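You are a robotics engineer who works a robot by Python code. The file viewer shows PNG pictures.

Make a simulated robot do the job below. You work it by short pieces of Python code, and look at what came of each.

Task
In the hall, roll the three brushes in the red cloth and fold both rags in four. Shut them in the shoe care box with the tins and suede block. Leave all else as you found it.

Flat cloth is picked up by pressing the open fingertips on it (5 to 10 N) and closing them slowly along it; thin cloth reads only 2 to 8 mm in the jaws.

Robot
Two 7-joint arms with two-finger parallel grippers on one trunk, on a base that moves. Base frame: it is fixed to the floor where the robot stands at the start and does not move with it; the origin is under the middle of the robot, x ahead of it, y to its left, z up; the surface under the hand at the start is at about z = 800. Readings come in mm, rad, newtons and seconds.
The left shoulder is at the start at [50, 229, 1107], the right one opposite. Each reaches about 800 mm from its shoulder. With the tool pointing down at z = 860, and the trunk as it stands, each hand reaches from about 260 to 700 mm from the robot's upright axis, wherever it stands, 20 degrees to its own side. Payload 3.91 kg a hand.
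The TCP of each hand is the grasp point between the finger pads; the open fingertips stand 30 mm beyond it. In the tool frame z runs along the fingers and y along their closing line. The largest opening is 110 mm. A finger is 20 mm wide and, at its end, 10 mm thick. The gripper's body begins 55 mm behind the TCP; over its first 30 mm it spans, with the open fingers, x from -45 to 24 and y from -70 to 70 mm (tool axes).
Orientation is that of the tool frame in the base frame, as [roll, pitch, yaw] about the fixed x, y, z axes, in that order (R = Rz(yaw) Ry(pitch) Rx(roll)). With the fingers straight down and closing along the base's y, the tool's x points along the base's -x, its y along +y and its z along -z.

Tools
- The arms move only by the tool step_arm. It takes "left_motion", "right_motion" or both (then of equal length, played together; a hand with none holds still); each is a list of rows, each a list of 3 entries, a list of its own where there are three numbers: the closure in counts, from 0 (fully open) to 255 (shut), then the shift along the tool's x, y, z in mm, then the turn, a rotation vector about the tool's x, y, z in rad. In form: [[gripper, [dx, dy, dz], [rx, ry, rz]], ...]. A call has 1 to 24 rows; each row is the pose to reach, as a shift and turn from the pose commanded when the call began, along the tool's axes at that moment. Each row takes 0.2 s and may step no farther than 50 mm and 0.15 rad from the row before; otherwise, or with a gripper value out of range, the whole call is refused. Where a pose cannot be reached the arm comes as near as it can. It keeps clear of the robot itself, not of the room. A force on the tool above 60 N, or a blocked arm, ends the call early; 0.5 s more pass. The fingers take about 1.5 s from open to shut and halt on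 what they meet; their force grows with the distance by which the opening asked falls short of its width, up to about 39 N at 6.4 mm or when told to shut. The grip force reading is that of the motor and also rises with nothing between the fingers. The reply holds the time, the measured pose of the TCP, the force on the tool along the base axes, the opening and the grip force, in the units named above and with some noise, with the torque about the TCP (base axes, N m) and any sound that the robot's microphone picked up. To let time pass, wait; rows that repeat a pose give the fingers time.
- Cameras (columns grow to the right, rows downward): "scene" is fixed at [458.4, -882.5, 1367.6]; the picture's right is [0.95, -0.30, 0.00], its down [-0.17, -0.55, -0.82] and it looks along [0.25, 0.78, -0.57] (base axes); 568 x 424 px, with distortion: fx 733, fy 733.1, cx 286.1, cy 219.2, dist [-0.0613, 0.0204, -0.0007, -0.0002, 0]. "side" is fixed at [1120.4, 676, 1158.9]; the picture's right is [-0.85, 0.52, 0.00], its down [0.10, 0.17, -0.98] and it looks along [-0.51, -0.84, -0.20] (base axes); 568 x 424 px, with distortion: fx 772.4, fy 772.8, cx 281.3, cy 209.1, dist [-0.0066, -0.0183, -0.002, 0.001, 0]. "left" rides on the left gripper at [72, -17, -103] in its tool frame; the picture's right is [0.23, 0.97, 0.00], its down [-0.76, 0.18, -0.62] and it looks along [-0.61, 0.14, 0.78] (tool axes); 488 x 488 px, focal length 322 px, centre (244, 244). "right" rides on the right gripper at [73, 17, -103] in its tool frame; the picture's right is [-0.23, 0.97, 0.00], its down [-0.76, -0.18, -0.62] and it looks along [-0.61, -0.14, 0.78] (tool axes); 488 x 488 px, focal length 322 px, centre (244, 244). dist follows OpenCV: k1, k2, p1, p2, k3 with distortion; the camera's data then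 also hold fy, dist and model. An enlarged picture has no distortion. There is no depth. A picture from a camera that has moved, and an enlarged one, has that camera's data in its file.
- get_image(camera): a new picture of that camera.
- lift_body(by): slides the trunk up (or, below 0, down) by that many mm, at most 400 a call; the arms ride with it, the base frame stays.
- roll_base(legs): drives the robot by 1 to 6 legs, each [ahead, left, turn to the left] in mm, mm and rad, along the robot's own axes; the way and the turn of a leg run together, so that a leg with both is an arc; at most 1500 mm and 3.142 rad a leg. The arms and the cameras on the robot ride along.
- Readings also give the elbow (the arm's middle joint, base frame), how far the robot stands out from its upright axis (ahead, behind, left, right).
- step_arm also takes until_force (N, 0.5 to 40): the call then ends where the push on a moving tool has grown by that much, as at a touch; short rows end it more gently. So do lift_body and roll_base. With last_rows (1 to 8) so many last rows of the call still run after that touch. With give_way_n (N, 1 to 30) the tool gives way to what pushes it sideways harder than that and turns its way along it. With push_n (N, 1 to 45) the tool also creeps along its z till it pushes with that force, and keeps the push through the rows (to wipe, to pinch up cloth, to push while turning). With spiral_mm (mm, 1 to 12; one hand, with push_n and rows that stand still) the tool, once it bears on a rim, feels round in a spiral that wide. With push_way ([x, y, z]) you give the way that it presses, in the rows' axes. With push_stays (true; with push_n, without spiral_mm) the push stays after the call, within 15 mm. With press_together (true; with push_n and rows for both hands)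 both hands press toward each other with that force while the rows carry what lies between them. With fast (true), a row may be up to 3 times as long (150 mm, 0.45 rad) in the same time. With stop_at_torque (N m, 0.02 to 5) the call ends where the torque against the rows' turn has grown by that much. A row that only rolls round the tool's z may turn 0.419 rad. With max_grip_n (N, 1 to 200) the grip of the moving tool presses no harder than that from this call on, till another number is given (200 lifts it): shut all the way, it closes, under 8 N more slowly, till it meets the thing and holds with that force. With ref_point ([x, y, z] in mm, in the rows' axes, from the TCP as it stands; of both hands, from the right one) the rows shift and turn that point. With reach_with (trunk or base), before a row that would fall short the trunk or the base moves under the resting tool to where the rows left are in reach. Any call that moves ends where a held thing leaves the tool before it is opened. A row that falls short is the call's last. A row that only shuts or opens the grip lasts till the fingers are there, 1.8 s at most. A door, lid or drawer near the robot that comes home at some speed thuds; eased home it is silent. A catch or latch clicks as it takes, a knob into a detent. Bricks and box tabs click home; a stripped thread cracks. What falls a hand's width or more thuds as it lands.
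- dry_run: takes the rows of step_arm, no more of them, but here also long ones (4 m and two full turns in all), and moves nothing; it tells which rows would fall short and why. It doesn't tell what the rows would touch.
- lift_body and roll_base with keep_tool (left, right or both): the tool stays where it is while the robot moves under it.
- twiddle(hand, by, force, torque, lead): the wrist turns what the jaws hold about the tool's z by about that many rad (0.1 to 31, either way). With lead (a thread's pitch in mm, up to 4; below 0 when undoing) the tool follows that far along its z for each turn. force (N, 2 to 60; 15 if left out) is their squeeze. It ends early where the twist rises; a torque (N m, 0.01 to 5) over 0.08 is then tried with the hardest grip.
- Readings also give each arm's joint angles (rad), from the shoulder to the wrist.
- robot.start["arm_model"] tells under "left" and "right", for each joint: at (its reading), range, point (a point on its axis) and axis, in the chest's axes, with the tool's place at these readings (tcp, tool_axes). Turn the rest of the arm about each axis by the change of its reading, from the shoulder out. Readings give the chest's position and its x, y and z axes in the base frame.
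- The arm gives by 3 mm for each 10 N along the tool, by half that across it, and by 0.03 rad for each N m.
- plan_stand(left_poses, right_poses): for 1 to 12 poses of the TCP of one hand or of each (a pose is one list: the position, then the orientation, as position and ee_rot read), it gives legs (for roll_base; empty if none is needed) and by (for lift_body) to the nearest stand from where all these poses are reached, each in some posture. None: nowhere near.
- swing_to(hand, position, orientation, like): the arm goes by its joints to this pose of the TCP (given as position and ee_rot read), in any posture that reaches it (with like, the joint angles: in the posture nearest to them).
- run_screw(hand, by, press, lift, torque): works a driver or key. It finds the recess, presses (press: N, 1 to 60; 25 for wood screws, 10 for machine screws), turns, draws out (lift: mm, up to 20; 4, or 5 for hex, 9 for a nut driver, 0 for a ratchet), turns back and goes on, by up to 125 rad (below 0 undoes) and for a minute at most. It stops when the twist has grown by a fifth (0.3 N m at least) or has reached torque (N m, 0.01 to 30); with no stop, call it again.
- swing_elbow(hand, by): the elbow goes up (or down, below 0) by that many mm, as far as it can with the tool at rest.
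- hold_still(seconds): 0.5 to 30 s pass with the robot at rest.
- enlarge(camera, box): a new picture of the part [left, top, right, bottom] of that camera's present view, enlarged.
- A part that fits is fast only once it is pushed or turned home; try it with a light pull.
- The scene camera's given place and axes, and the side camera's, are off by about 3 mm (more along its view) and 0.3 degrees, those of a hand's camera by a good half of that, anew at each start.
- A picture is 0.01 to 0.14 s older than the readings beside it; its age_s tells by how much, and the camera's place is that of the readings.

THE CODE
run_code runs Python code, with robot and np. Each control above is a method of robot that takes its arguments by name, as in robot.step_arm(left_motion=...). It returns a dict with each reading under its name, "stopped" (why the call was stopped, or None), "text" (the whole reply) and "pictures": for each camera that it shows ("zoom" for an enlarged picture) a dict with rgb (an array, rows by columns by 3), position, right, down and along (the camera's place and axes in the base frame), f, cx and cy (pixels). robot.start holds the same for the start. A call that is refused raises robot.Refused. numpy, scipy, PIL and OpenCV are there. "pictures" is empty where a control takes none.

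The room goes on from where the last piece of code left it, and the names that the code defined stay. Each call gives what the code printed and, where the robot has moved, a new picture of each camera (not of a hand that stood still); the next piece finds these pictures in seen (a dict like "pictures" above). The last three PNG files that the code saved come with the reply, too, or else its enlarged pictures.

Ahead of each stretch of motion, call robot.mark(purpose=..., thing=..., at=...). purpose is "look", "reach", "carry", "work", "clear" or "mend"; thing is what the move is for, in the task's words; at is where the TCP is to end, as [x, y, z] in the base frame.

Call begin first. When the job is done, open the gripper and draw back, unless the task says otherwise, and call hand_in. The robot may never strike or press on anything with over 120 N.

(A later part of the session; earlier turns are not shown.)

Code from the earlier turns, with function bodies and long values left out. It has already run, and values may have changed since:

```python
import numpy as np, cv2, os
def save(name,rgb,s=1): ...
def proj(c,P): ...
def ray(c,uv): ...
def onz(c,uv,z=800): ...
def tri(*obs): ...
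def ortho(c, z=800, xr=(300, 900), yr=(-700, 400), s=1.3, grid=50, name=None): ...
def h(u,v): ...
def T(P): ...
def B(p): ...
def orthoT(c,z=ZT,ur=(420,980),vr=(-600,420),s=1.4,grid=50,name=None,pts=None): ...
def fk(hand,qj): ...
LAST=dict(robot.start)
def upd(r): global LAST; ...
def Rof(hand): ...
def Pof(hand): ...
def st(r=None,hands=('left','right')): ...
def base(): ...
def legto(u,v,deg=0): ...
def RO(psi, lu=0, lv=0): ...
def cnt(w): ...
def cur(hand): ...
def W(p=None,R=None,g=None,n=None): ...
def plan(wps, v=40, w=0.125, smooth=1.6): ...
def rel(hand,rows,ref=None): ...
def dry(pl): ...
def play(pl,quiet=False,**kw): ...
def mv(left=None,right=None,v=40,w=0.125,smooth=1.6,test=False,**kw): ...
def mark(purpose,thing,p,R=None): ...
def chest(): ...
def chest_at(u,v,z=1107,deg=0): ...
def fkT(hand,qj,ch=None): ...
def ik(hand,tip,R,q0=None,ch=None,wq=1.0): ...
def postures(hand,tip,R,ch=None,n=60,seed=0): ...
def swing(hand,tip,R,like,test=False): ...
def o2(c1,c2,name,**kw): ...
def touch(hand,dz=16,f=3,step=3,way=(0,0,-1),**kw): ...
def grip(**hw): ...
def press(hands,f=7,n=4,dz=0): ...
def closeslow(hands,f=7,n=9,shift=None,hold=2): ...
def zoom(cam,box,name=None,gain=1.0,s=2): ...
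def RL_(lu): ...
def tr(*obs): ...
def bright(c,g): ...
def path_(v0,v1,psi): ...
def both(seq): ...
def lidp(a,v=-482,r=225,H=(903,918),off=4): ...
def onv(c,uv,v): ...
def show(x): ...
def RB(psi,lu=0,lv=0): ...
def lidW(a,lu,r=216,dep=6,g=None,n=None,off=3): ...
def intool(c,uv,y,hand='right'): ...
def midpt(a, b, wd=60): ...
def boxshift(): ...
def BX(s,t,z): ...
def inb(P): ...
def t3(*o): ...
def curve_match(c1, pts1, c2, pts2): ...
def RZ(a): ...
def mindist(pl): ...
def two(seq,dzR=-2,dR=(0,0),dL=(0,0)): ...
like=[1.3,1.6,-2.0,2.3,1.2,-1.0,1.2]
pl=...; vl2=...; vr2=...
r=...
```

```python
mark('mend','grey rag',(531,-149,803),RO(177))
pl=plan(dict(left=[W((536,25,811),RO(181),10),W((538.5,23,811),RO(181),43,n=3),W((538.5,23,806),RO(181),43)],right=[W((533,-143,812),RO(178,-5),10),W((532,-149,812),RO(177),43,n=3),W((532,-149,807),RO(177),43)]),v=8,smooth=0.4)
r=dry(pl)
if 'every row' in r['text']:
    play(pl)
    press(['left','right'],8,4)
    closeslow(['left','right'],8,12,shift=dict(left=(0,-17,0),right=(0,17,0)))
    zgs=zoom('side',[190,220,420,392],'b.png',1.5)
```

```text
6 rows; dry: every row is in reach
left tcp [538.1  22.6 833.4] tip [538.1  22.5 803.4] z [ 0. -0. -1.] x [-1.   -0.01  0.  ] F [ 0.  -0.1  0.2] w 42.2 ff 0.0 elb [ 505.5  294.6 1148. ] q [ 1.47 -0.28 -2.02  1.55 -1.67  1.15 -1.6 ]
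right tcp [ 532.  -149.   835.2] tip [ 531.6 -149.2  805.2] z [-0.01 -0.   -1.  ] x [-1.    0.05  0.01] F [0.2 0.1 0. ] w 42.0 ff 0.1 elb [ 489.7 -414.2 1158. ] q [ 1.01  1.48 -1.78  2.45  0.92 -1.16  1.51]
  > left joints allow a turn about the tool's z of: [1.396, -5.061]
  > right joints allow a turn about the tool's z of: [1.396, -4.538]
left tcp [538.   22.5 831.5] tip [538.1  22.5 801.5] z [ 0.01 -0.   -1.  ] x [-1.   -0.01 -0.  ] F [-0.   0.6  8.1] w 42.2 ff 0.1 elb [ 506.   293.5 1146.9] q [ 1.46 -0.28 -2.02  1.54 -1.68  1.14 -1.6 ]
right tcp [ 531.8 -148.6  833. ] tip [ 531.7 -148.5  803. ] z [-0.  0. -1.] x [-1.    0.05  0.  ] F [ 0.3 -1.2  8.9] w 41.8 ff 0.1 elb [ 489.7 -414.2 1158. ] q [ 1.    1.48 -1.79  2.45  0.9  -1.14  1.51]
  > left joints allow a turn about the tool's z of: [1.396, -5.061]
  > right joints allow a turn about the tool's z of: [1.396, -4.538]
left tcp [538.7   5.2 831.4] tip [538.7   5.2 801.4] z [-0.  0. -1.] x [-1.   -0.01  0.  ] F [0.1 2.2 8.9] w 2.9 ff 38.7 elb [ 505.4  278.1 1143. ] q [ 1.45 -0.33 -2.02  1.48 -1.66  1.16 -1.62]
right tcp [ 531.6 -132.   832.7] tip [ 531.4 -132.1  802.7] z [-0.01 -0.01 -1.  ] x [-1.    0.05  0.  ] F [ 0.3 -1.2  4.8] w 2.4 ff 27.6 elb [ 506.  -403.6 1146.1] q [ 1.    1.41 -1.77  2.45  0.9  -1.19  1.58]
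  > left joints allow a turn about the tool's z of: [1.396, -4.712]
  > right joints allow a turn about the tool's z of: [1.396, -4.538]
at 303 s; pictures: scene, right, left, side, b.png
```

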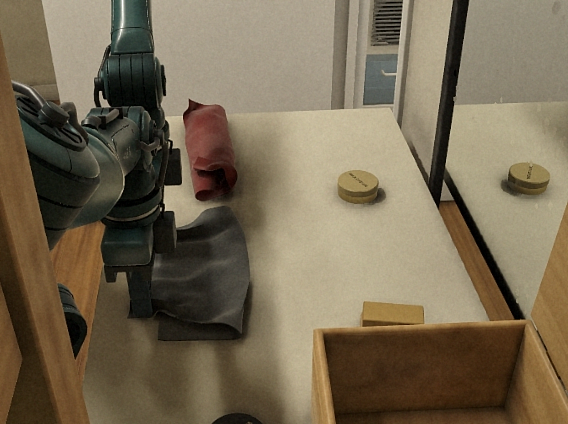

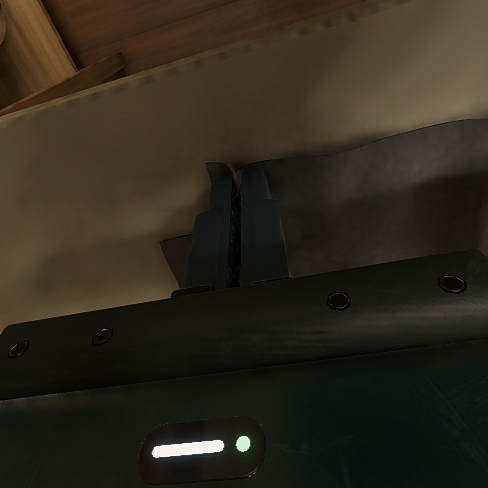

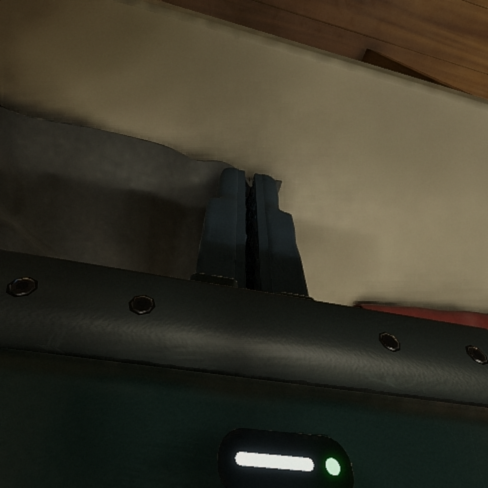

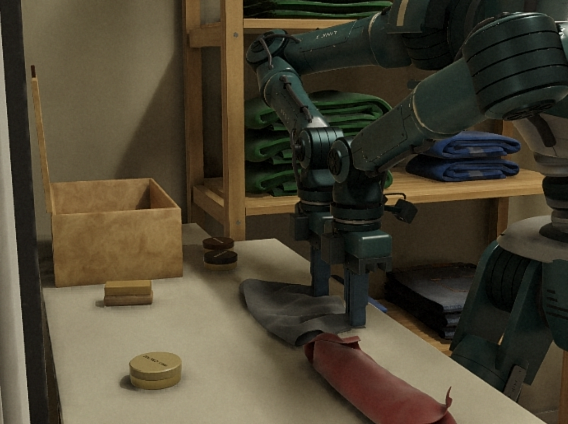

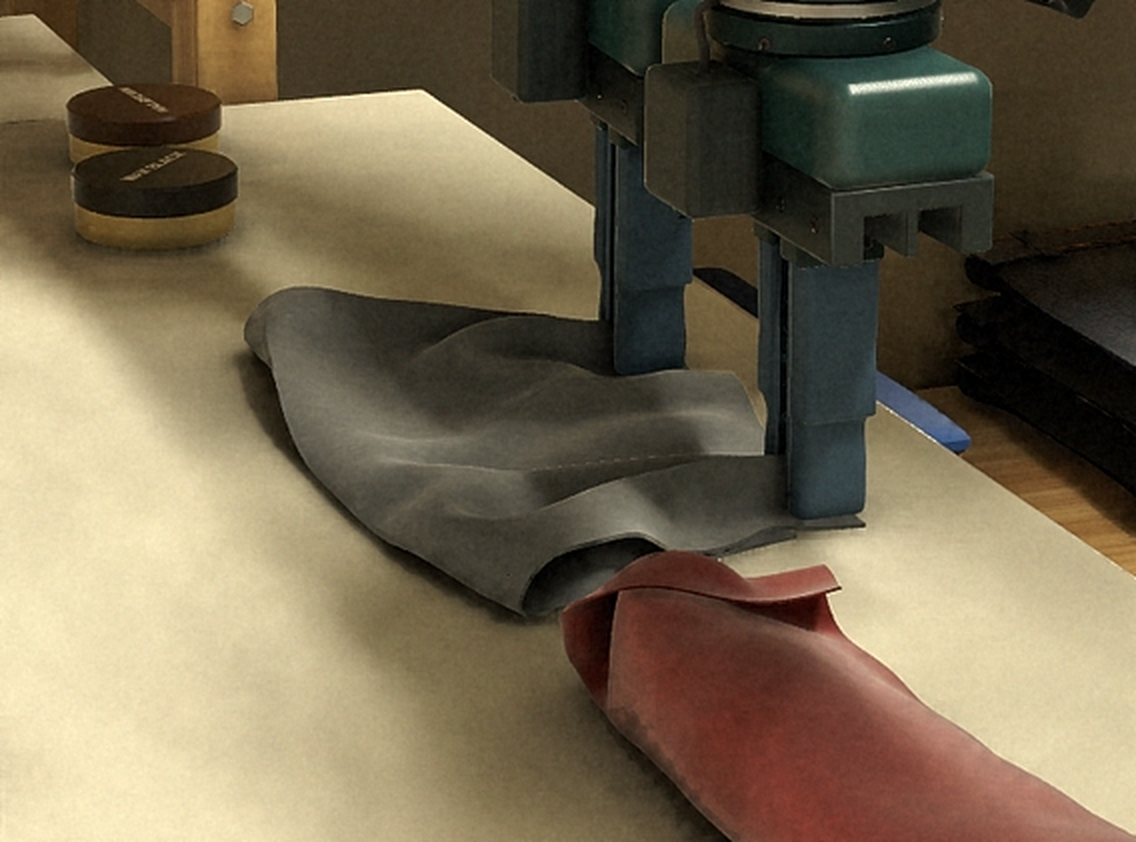

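```python
def two2(seq): return dict(left=[W((u_,vl2+sp,z_),RO(181,lu*0.3),g) for u_,z_,lu,sp,g in seq],right=[W((u_,vr2-sp,z_),RO(177,lu),g) for (u_,z_,lu,sp,g) in seq])
vl2,vr2=cur('left')[0][1],cur('right')[0][1]
pl=plan(two2([(546,838,-4,2,0),(590,878,-8,4,0),(625,896,-10,4,0)]),v=18,smooth=1.0)
r=dry(pl)
if 'every row' in r['text']: play(pl)
zgs=zoom('side',[190,220,420,392],'b.png',1.7)
zgc=zoom('scene',[110,180,310,360],'c.png',1.4)
```

```text
9 rows; dry: every row is in reach
left tcp [626.1  10.  923.1] tip [624.5  10.  893.1] z [-0.05  0.   -1.  ] x [-1.   -0.02  0.05] F [-0.1 -0.   0.2] w 2.9 ff 39.3 elb [ 507.8  275.5 1168. ] q [ 1.53 -0.34 -1.77  1.19 -1.49  1.4  -1.94]
right tcp [ 630.6 -136.8  922. ] tip [ 625.4 -136.7  892.4] z [-0.17  0.   -0.99] x [-0.98  0.05  0.17] F [-0.   0.1 -0.4] w 2.4 ff 27.3 elb [ 520.9 -396.3 1163. ] q [ 1.26  1.39 -1.51  2.17  1.55 -1.48  1.16]
  > left joints allow a turn about the tool's z of: [1.047, -4.887]
  > right joints allow a turn about the tool's z of: [1.745, -4.189]
at 306 s; pictures: scene, right, left, side, b.png, c.png
```

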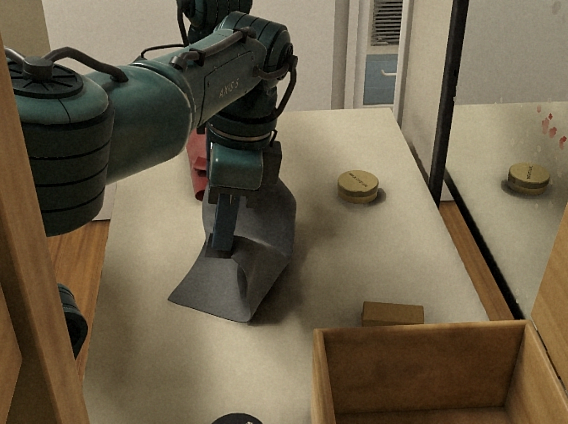

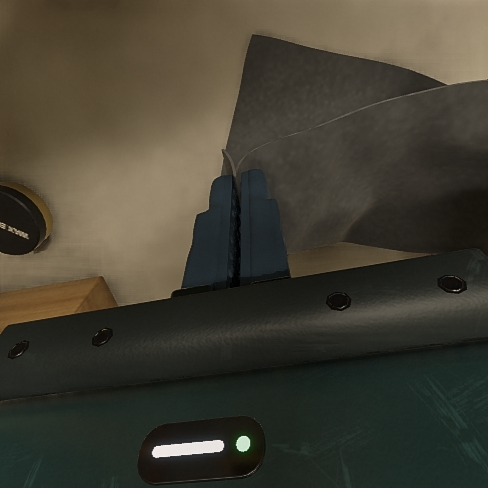

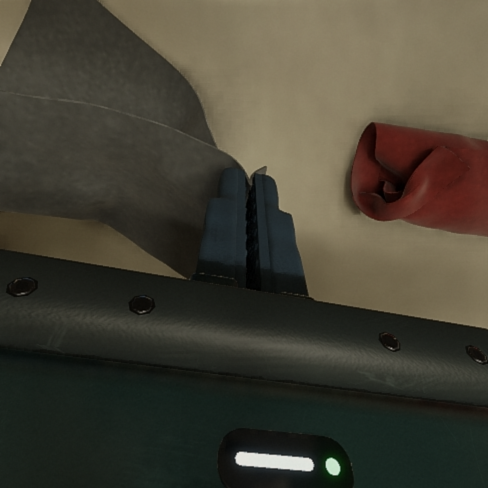

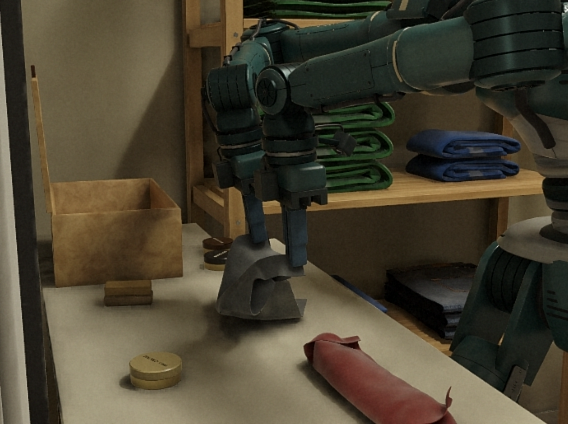

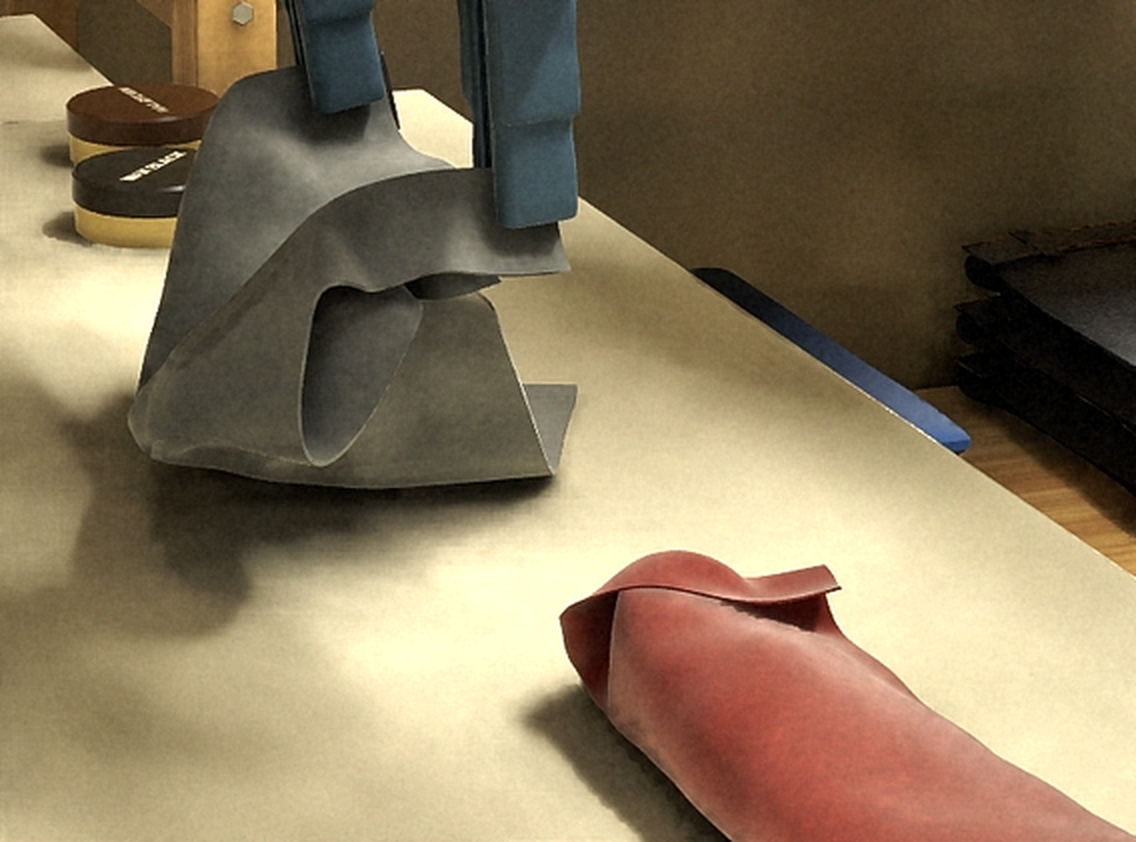

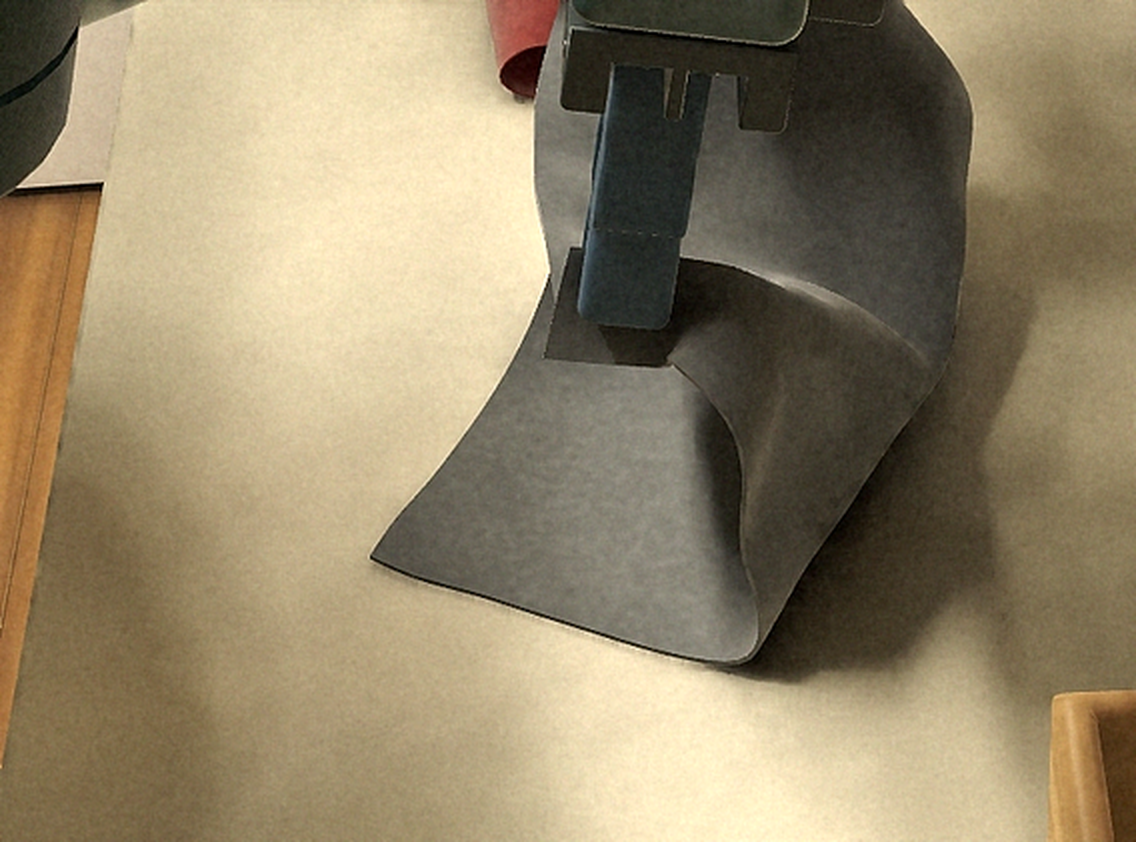

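```python
pts=[T(onz(seen['right'],p,802)) for p in ((252,35),(240,90),(228,140),(310,47),(400,68),(445,84))]
print(pts)
print([T(onz(zgc,h(*p),802)) for p in ((371,557),(550,620),(700,658),(440,470),(500,385))])
print([T(onz(seen['left'],p,802)) for p in ((100,0),(140,35),(185,80))])
print('roll end',[T(onz(seen['left'],p,z)) for p,z in (((374,123),805),((352,185),810),((385,220),815))])
```

```text
[array([ 560.2, -116.9,  802. ]), array([ 587.3, -132.3,  802. ]), array([ 615.7, -149.3,  802. ]), array([576. , -84.2, 802. ]), array([602.3, -32.5, 802. ]), array([619. ,  -5.9, 802. ])]
[array([ 558.2, -113.5,  802. ]), array([ 602.5, -141.2,  802. ]), array([ 638.3, -158.3,  802. ]), array([574.8, -81.2, 802. ]), array([590.1, -47.4, 802. ])]
[array([571.6, -85.4, 802. ]), array([582.9, -62.6, 802. ]), array([600.3, -33.3, 802. ])]
roll end [array([594.7,  95.7, 805. ]), array([639. ,  98.7, 810. ]), array([658.5, 134.7, 815. ])]
at 306 s; pictures: none, as the robot has not moved
```

```python
pl=plan(dict(left=[W((690,17,882),RO(155,2),0),W((681,34,843),RO(148,0),0),W((665,48,809),RO(147,0),0)],right=[W((614,-107,886),RO(150,-6),0),W((602,-89,852),RO(145,-3),0),W((592,-78,828),RO(145,0),0)]),v=16,w=0.1,smooth=1.2)
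r=dry(pl)
if 'every row' in r['text']:
    mark('mend','grey rag',(665,48,809))
    play(pl)
zgs=zoom('side',[150,220,400,400],'b.png',1.7)
zgc=zoom('scene',[130,170,350,360],'c.png',1.4)
```

```text
12 rows; dry: every row is in reach
left tcp [665.2  48.1 838.8] tip [665.3  48.  808.8] z [ 0. -0. -1.] x [-0.84  0.54 -0.  ] F [ 0.1 -0.1  0.5] w 2.6 ff 39.1 elb [ 502.   283.6 1122. ] q [ 1.37 -0.31 -1.89  1.03 -1.61  1.25 -2.68]
right tcp [591.5 -77.7 857.8] tip [591.4 -77.7 827.8] z [-0. -0. -1.] x [-0.82  0.58  0.  ] F [0.  0.  0.1] w 2.4 ff 27.0 elb [ 555.2 -365.7 1128. ] q [ 1.12  1.21 -1.64  2.31  1.12 -1.33  2.12]
  > left joints allow a turn about the tool's z of: [0.175, -5.76]
  > right joints allow a turn about the tool's z of: [0.873, -5.236]
at 309 s; pictures: scene, right, left, side, b.png, c.png
```

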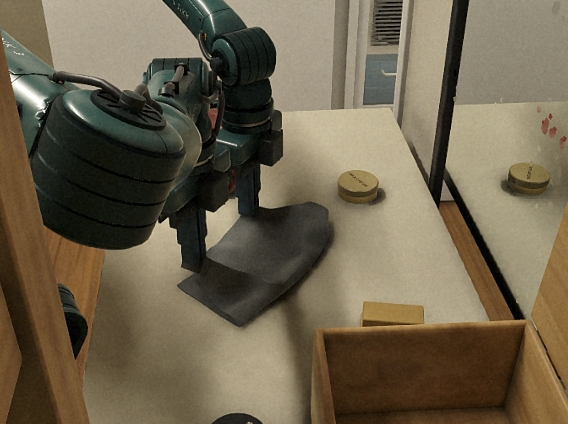

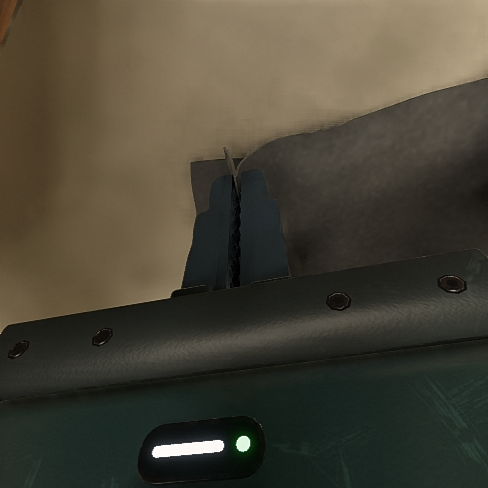

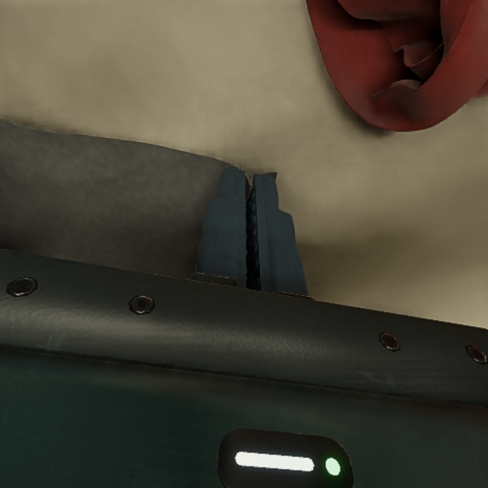

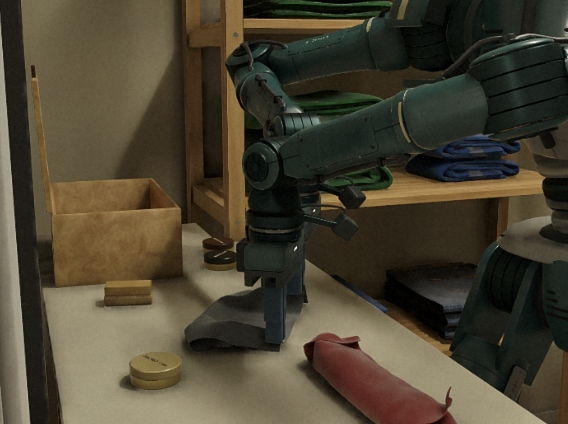

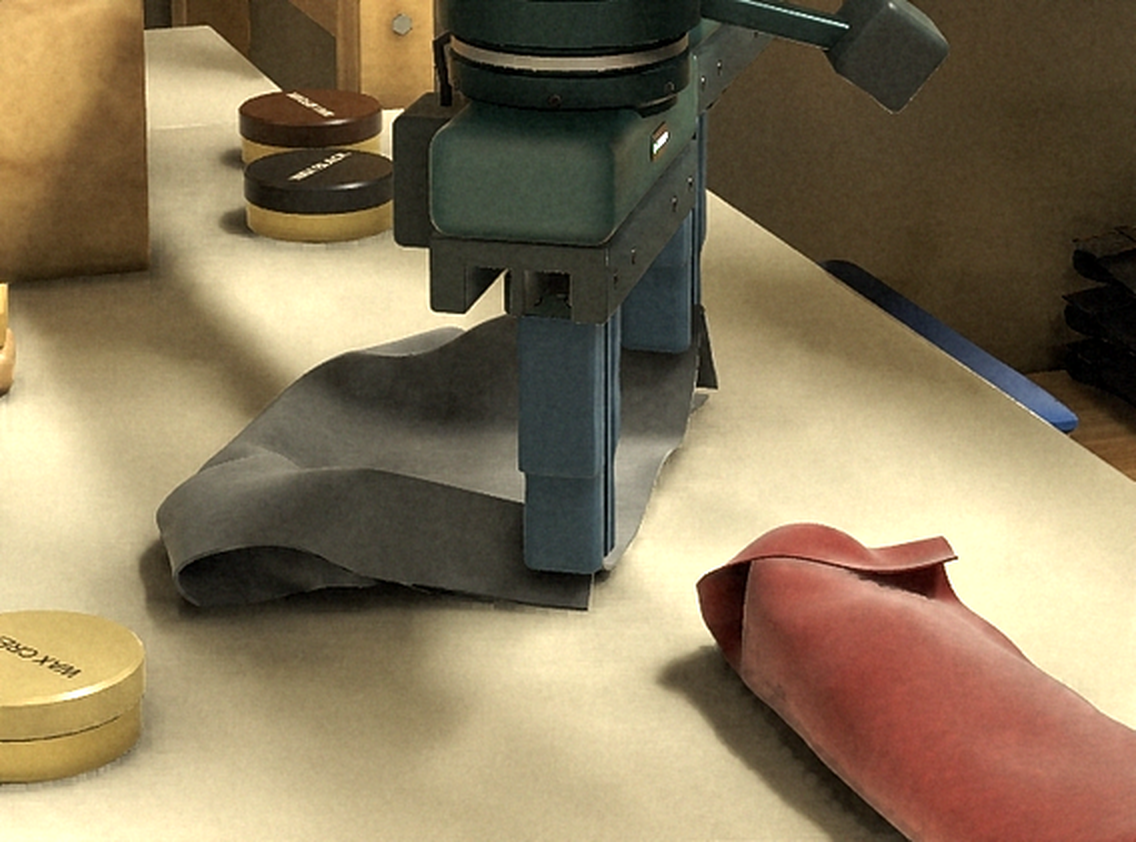

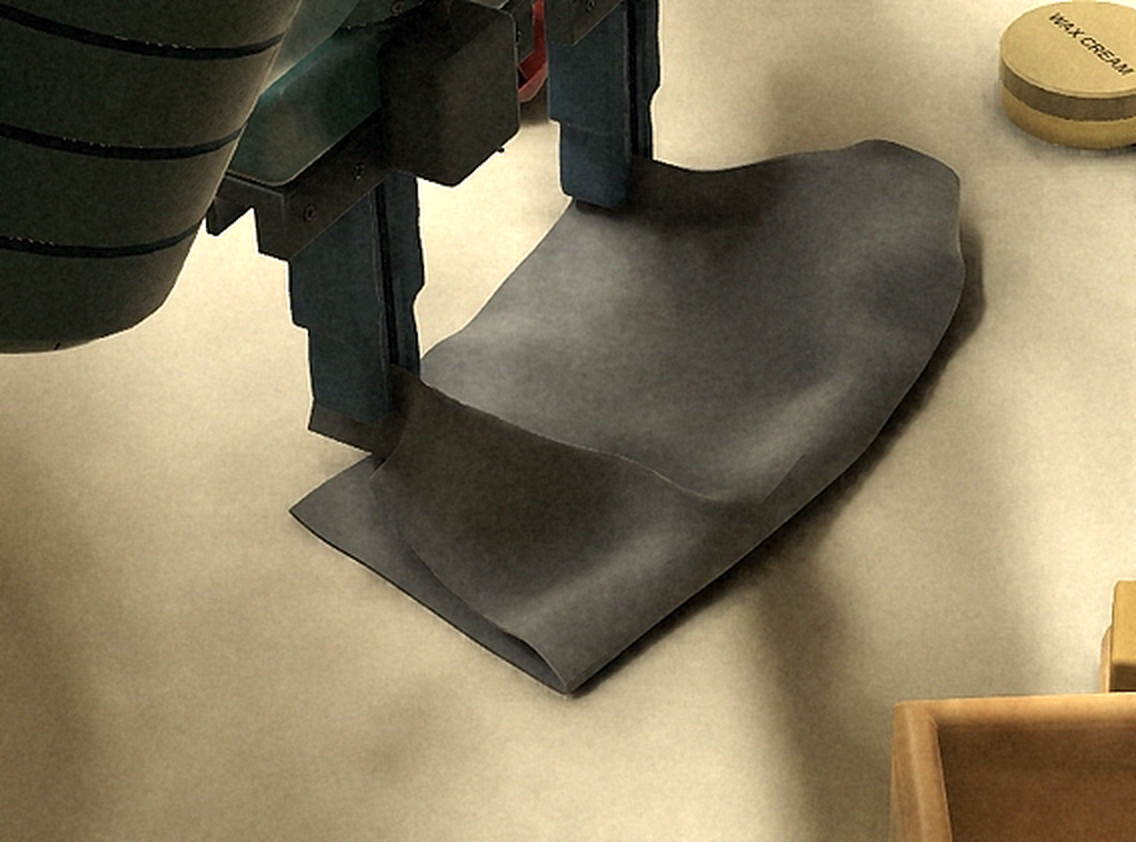

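```python
Bc=T(onz(seen['right'],(191,162),802)); print(Bc,T(onz(zgc,h(290,512),802)),T(onz(zgc,h(500,655),802)),T(onz(zgc,h(365,460),802)),T(onz(seen['right'],(195,205),802)),T(onz(seen['right'],(220,159),802)))
pL=cur('left')[0]; pR=cur('right')[0]
en=(pL-Bc)[:2]; print(np.linalg.norm(en),np.degrees(np.arctan2(en[1],en[0])))
en=np.array([np.cos(np.radians(52)),np.sin(np.radians(52)),0]); er=np.array([en[1],-en[0],0])
print((pR-Bc)@en,(pR-Bc)@er,(pL-Bc)@en,(pL-Bc)@er)
```

```text
[567.8 -93.1 802. ] [568.7 -90.  802. ] [ 623.3 -152.   802. ] [588.7 -69.8 802. ] [ 584.9 -113.   802. ] [578.1 -81.8 802. ]
171.51475392432917 55.34242531382675
26.649326020413014 9.138321443425179 171.2229934335368 -9.99986666822178
at 309 s; pictures: none, as the robot has not moved
```

```python
pl=plan(dict(left=[W((688,57,809),RO(143,0),0),W((688,57,806),RO(143,0),0)],right=[W((605,-63,822),RO(142,0),0),W((605,-63,810),RO(142,0),0)]),v=8,w=0.05,smooth=0.8)
r=dry(pl)
if 'every row' in r['text']: play(pl)
zgc=zoom('scene',[130,170,350,360],'c.png',1.4)
zh=zoom('right',[94,60,394,360],'a.png',2.0)
```

```text
6 rows; dry: every row is in reach
left tcp [687.8  57.2 835.8] tip [687.8  57.1 805.8] z [-0. -0. -1.] x [-0.8  0.6 -0. ] F [-0.2 -0.2  0.5] w 2.6 ff 39.3 elb [ 500.2  273.  1116.8] q [ 1.35 -0.34 -1.88  0.89 -1.59  1.26 -2.86]
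right tcp [607.  -61.8 844. ] tip [607.1 -61.6 814. ] z [ 0.    0.01 -1.  ] x [-0.79  0.61  0.  ] F [2.1 0.6 8. ] w 2.4 ff 27.7 elb [ 568.  -349.6 1117. ] q [ 1.1   1.14 -1.63  2.23  1.11 -1.31  2.16]
  > left joints allow a turn about the tool's z of: [0.0, -5.76]
  > right joints allow a turn about the tool's z of: [0.873, -5.411]
at 311 s; pictures: scene, right, left, side, c.png, a.png
```

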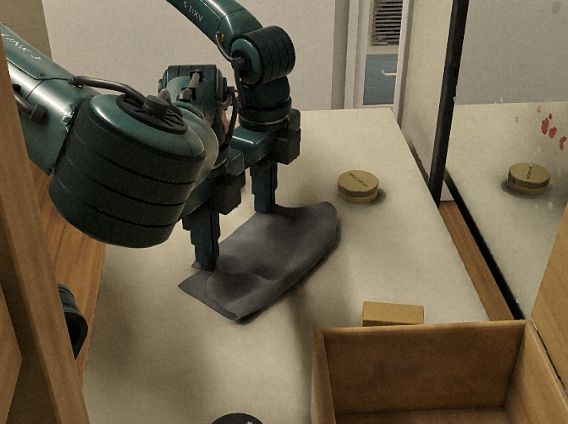

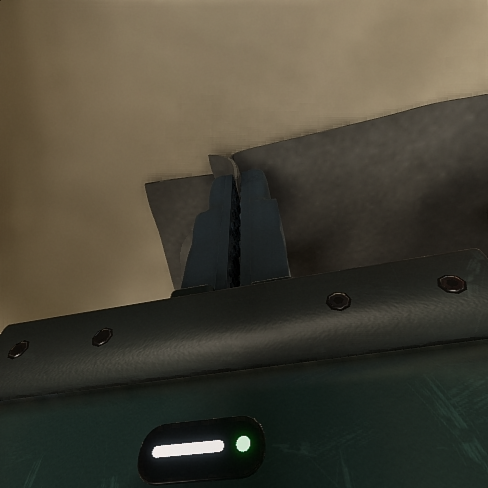

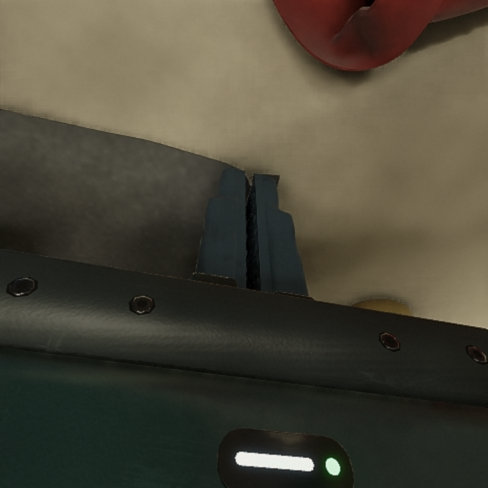

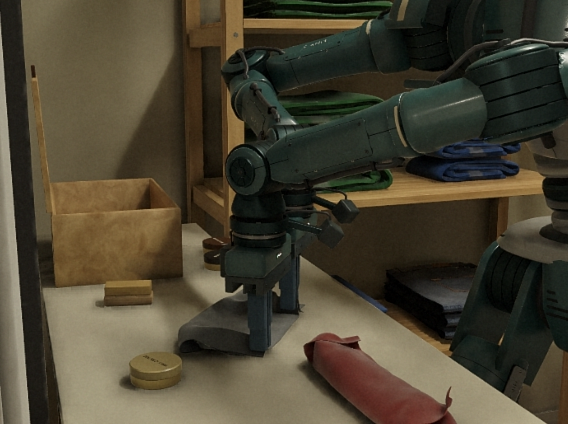

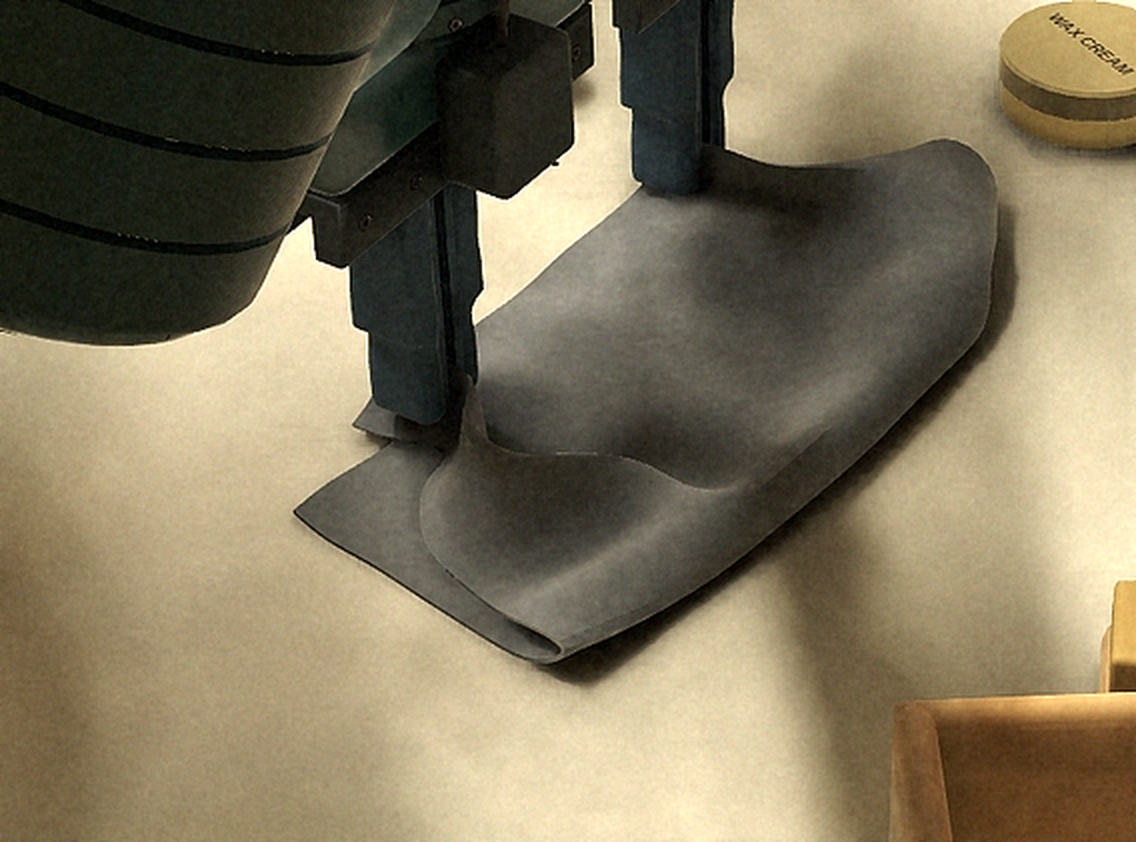

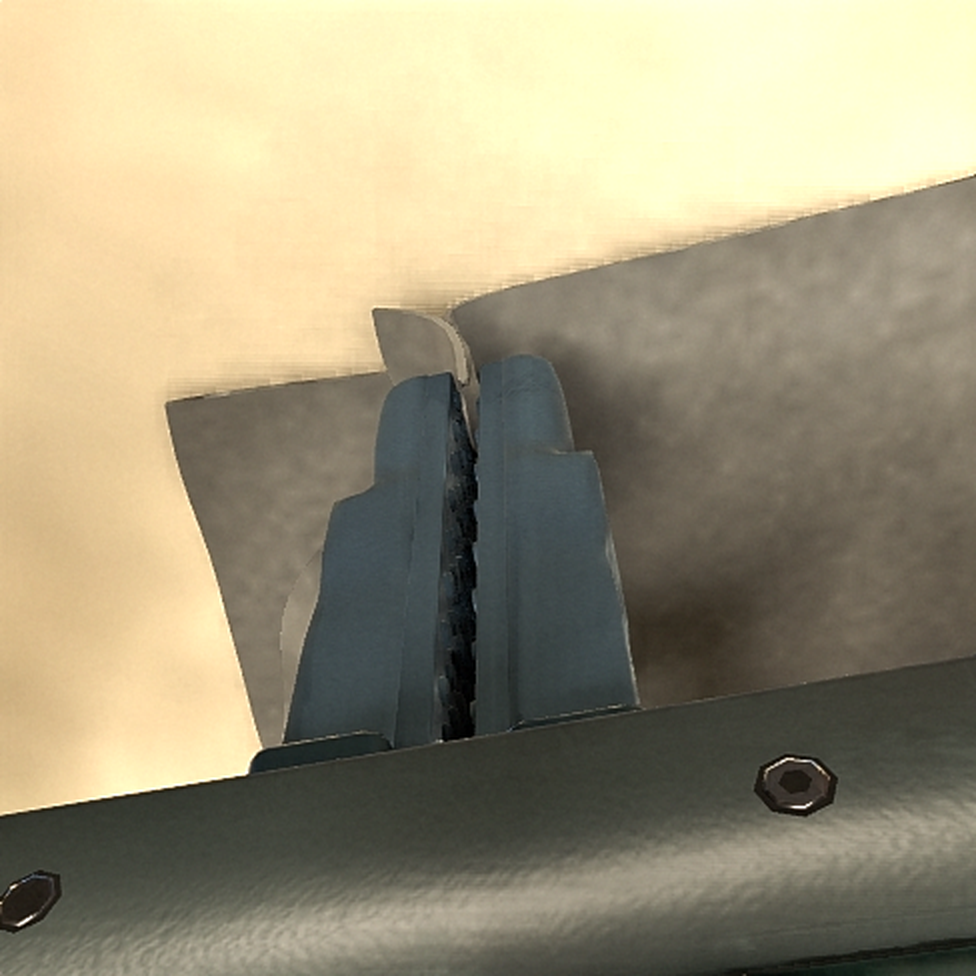

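```python
grip(left=12,right=12)
pL,RLn=cur('left'); pR,RRn=cur('right')
en=np.array([np.cos(np.radians(52.5)),np.sin(np.radians(52.5)),0])
play(dict(left=[(np.r_[pL[:2],805.5],RLn,12)]*2,right=[(np.r_[pR[:2],809],RRn,12),(np.r_[pR[:2],806.5],RRn,12)]))
press(['left','right'],3,4)
pL,RLn=cur('left'); pR,RRn=cur('right'); n=9
r=play(dict(left=[(pL+en*19*(i+1)/n,RLn,12+38*(i+1)/n) for i in range(n)],right=[(pR-en*19*(i+1)/n,RRn,12+38*(i+1)/n) for i in range(n)]),push_n=3)
zgc=zoom('scene',[130,170,350,360],'c.png',1.4)
zgs=zoom('side',[150,220,400,400],'b.png',1.7)
```

```text
left tcp [688.   57.1 836.1] tip [687.9  57.  806.1] z [-0. -0. -1.] x [-0.8  0.6 -0. ] F [-0.3 -0.2  0.3] w 12.2 ff 0.1 elb [ 500.   274.  1116.9] q [ 1.35 -0.34 -1.88  0.9  -1.59  1.26 -2.86]
right tcp [607.4 -61.7 845. ] tip [607.6 -61.5 815. ] z [ 0.01  0.01 -1.  ] x [-0.79  0.61  0.  ] F [ 0.2 -0.1 -0.2] w 12.5 ff 0.1 elb [ 568.  -349.6 1117. ] q [ 1.1   1.14 -1.62  2.23  1.11 -1.32  2.16]
  > left joints allow a turn about the tool's z of: [0.0, -5.76]
  > right joints allow a turn about the tool's z of: [0.873, -5.236]
left tcp [687.7  56.9 835.1] tip [687.7  56.9 805.1] z [-0. -0. -1.] x [-0.8  0.6 -0. ] F [-0.1 -0.2  0.4] w 12.2 ff 0.1 elb [ 500.3  272.9 1117. ] q [ 1.35 -0.34 -1.88  0.89 -1.59  1.26 -2.86]
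right tcp [605.5 -62.2 832.9] tip [605.4 -62.  802.9] z [-0.  0. -1.] x [-0.79  0.61  0.  ] F [-0.6 -0.9  4.9] w 11.5 ff 0.1 elb [ 568.6 -347.4 1111.9] q [ 1.08  1.12 -1.64  2.21  1.09 -1.3   2.16]
  > left joints allow a turn about the tool's z of: [0.0, -5.76]
  > right joints allow a turn about the tool's z of: [0.873, -5.411]
left tcp [687.5  57.  832.2] tip [687.4  56.9 802.2] z [-0. -0. -1.] x [-0.8  0.6 -0. ] F [-0.1 -0.   0.7] w 12.2 ff 0.1 elb [ 499.1  272.8 1115.1] q [ 1.35 -0.34 -1.88  0.89 -1.59  1.26 -2.86]
right tcp [605.4 -62.5 833.1] tip [605.4 -62.3 803.1] z [-0.    0.01 -1.  ] x [-0.79  0.61  0.  ] F [-0.3  0.5  3.1] w 11.5 ff 0.1 elb [ 567.9 -348.5 1112.1] q [ 1.08  1.13 -1.63  2.21  1.09 -1.3   2.15]
  > left joints allow a turn about the tool's z of: [0.0, -5.76]
  > right joints allow a turn about the tool's z of: [0.873, -5.411]
left tcp [698.7  70.5 831.5] tip [698.7  70.4 801.5] z [-0. -0. -1.] x [-0.8  0.6 -0. ] F [-1.6 -1.8  2.9] w 49.9 ff 0.2 elb [ 499.4  276.  1114. ] q [ 1.34 -0.33 -1.87  0.85 -1.58  1.26 -2.92]
right tcp [593.4 -77.6 833.2] tip [593.6 -77.4 803.2] z [ 0.01  0.01 -1.  ] x [-0.79  0.61  0.  ] F [1.5 1.3 2.2] w 50.4 ff 0.8 elb [ 555.3 -361.4 1117. ] q [ 1.06  1.18 -1.64  2.26  1.05 -1.28  2.16]
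  > left joints allow a turn about the tool's z of: [0.0, -5.934]
  > right joints allow a turn about the tool's z of: [0.873, -5.411]
at 317 s; pictures: scene, right, left, side, c.png, b.png
```

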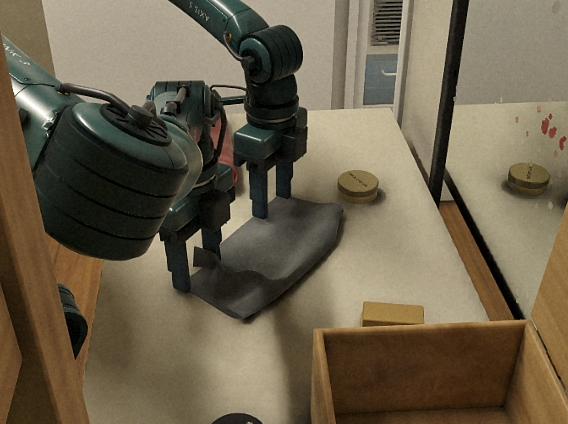

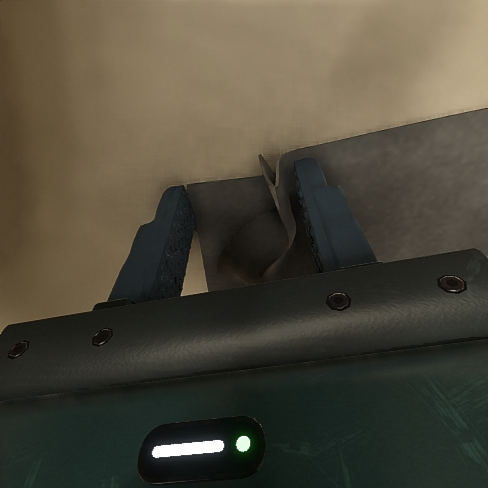

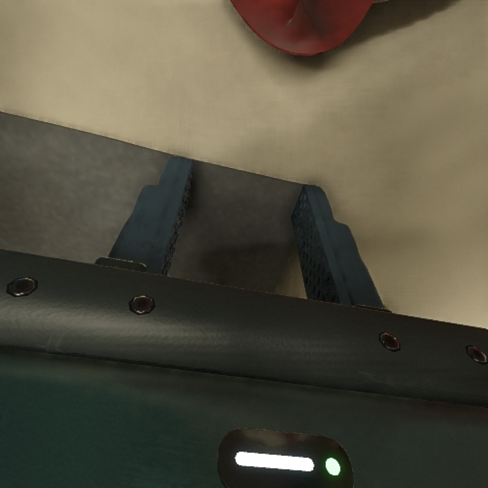

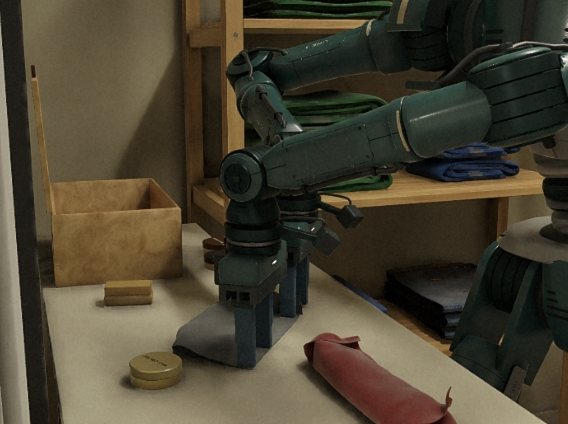

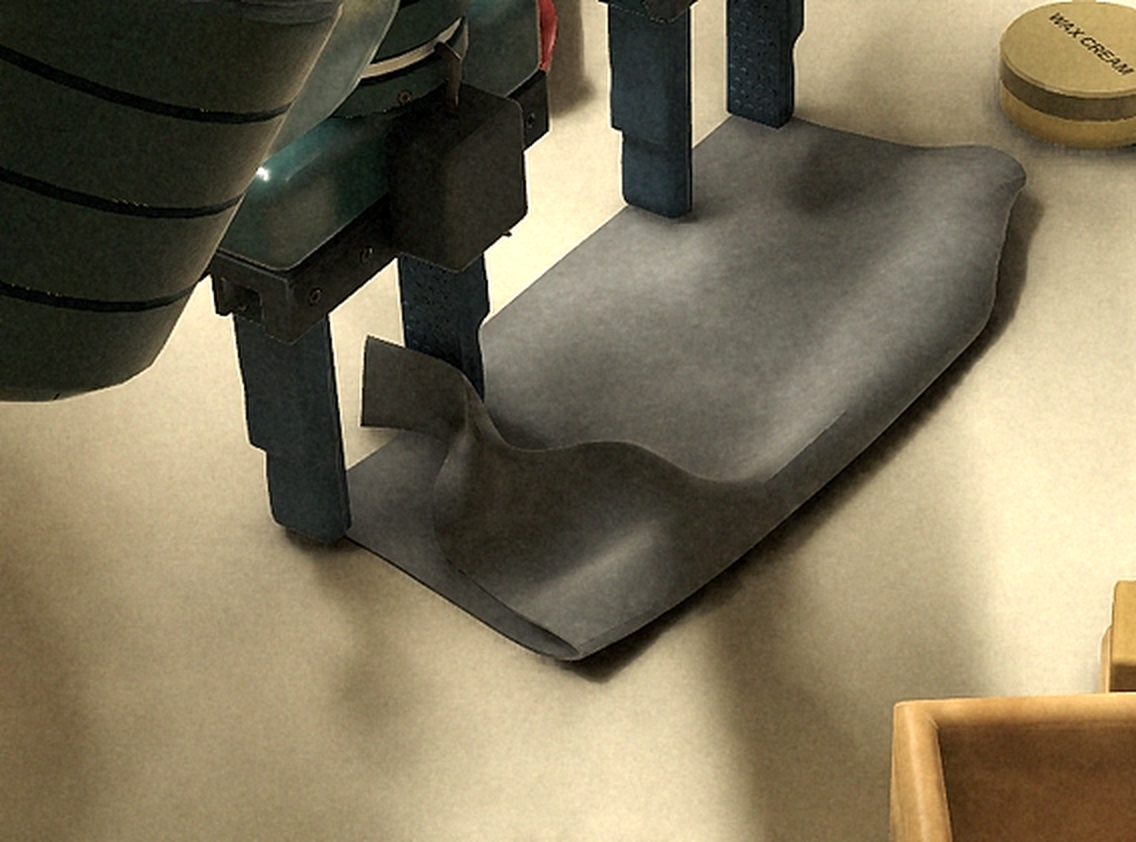

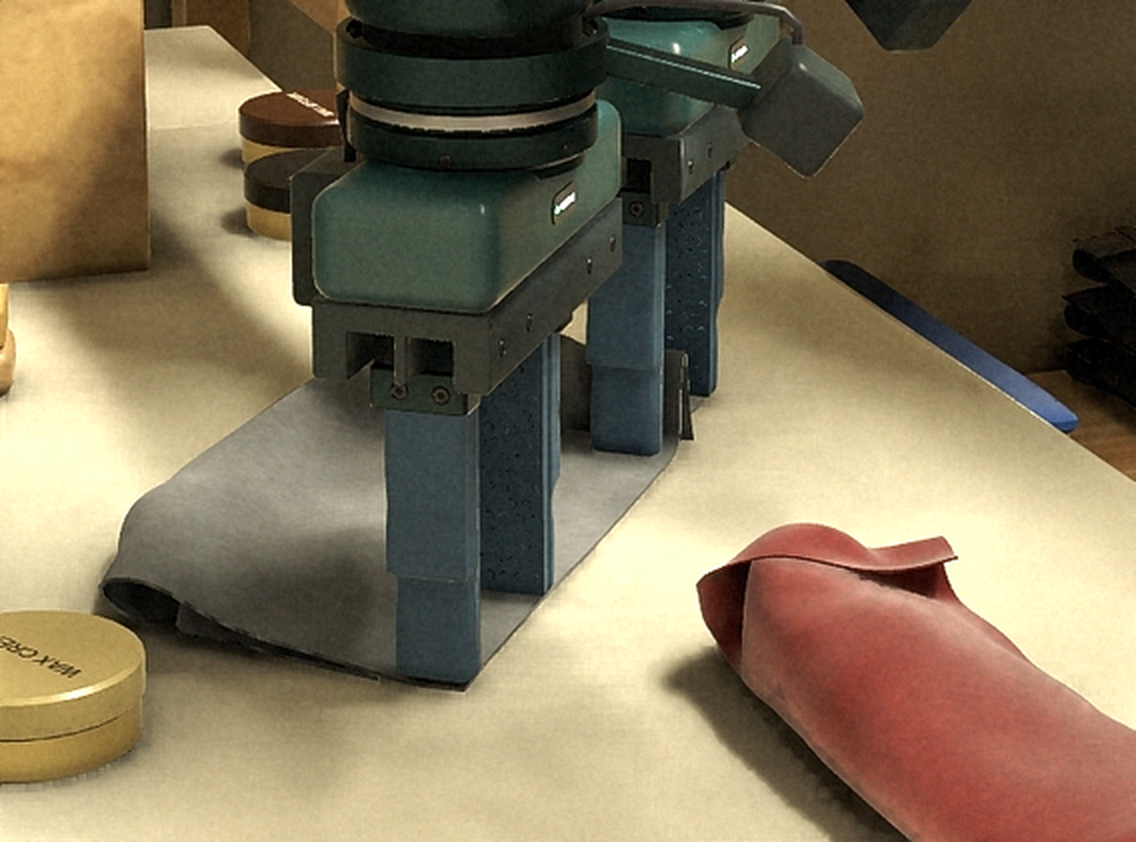

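```python
pR,RRn=cur('right'); er=np.array([en[1],-en[0],0])
mv(right=[W(pR+[0,0,22]+3*en,RRn,50),W(pR+[0,0,46]+3*en+8*er,RRn,50)],v=16,smooth=0.8)
zgc=zoom('scene',[160,230,280,330],'c.png',1.8)
zh=zoom('right',[130,20,370,260],'a.png',2.3)
zgs=zoom('side',[230,265,330,340],'b.png',2.0)
```

```text
right tcp [601.7 -80.9 878.2] tip [601.7 -80.7 848.2] z [ 0.    0.01 -1.  ] x [-0.79  0.61  0.  ] F [-0.1  0.3  0. ] w 50.2 ff 0.0 elb [ 551.  -370.5 1133.9] q [ 1.14  1.24 -1.57  2.32  1.18 -1.37  2.12]
  > right joints allow a turn about the tool's z of: [0.873, -5.061]
at 318 s; pictures: scene, right, side, c.png, a.png, b.png
```

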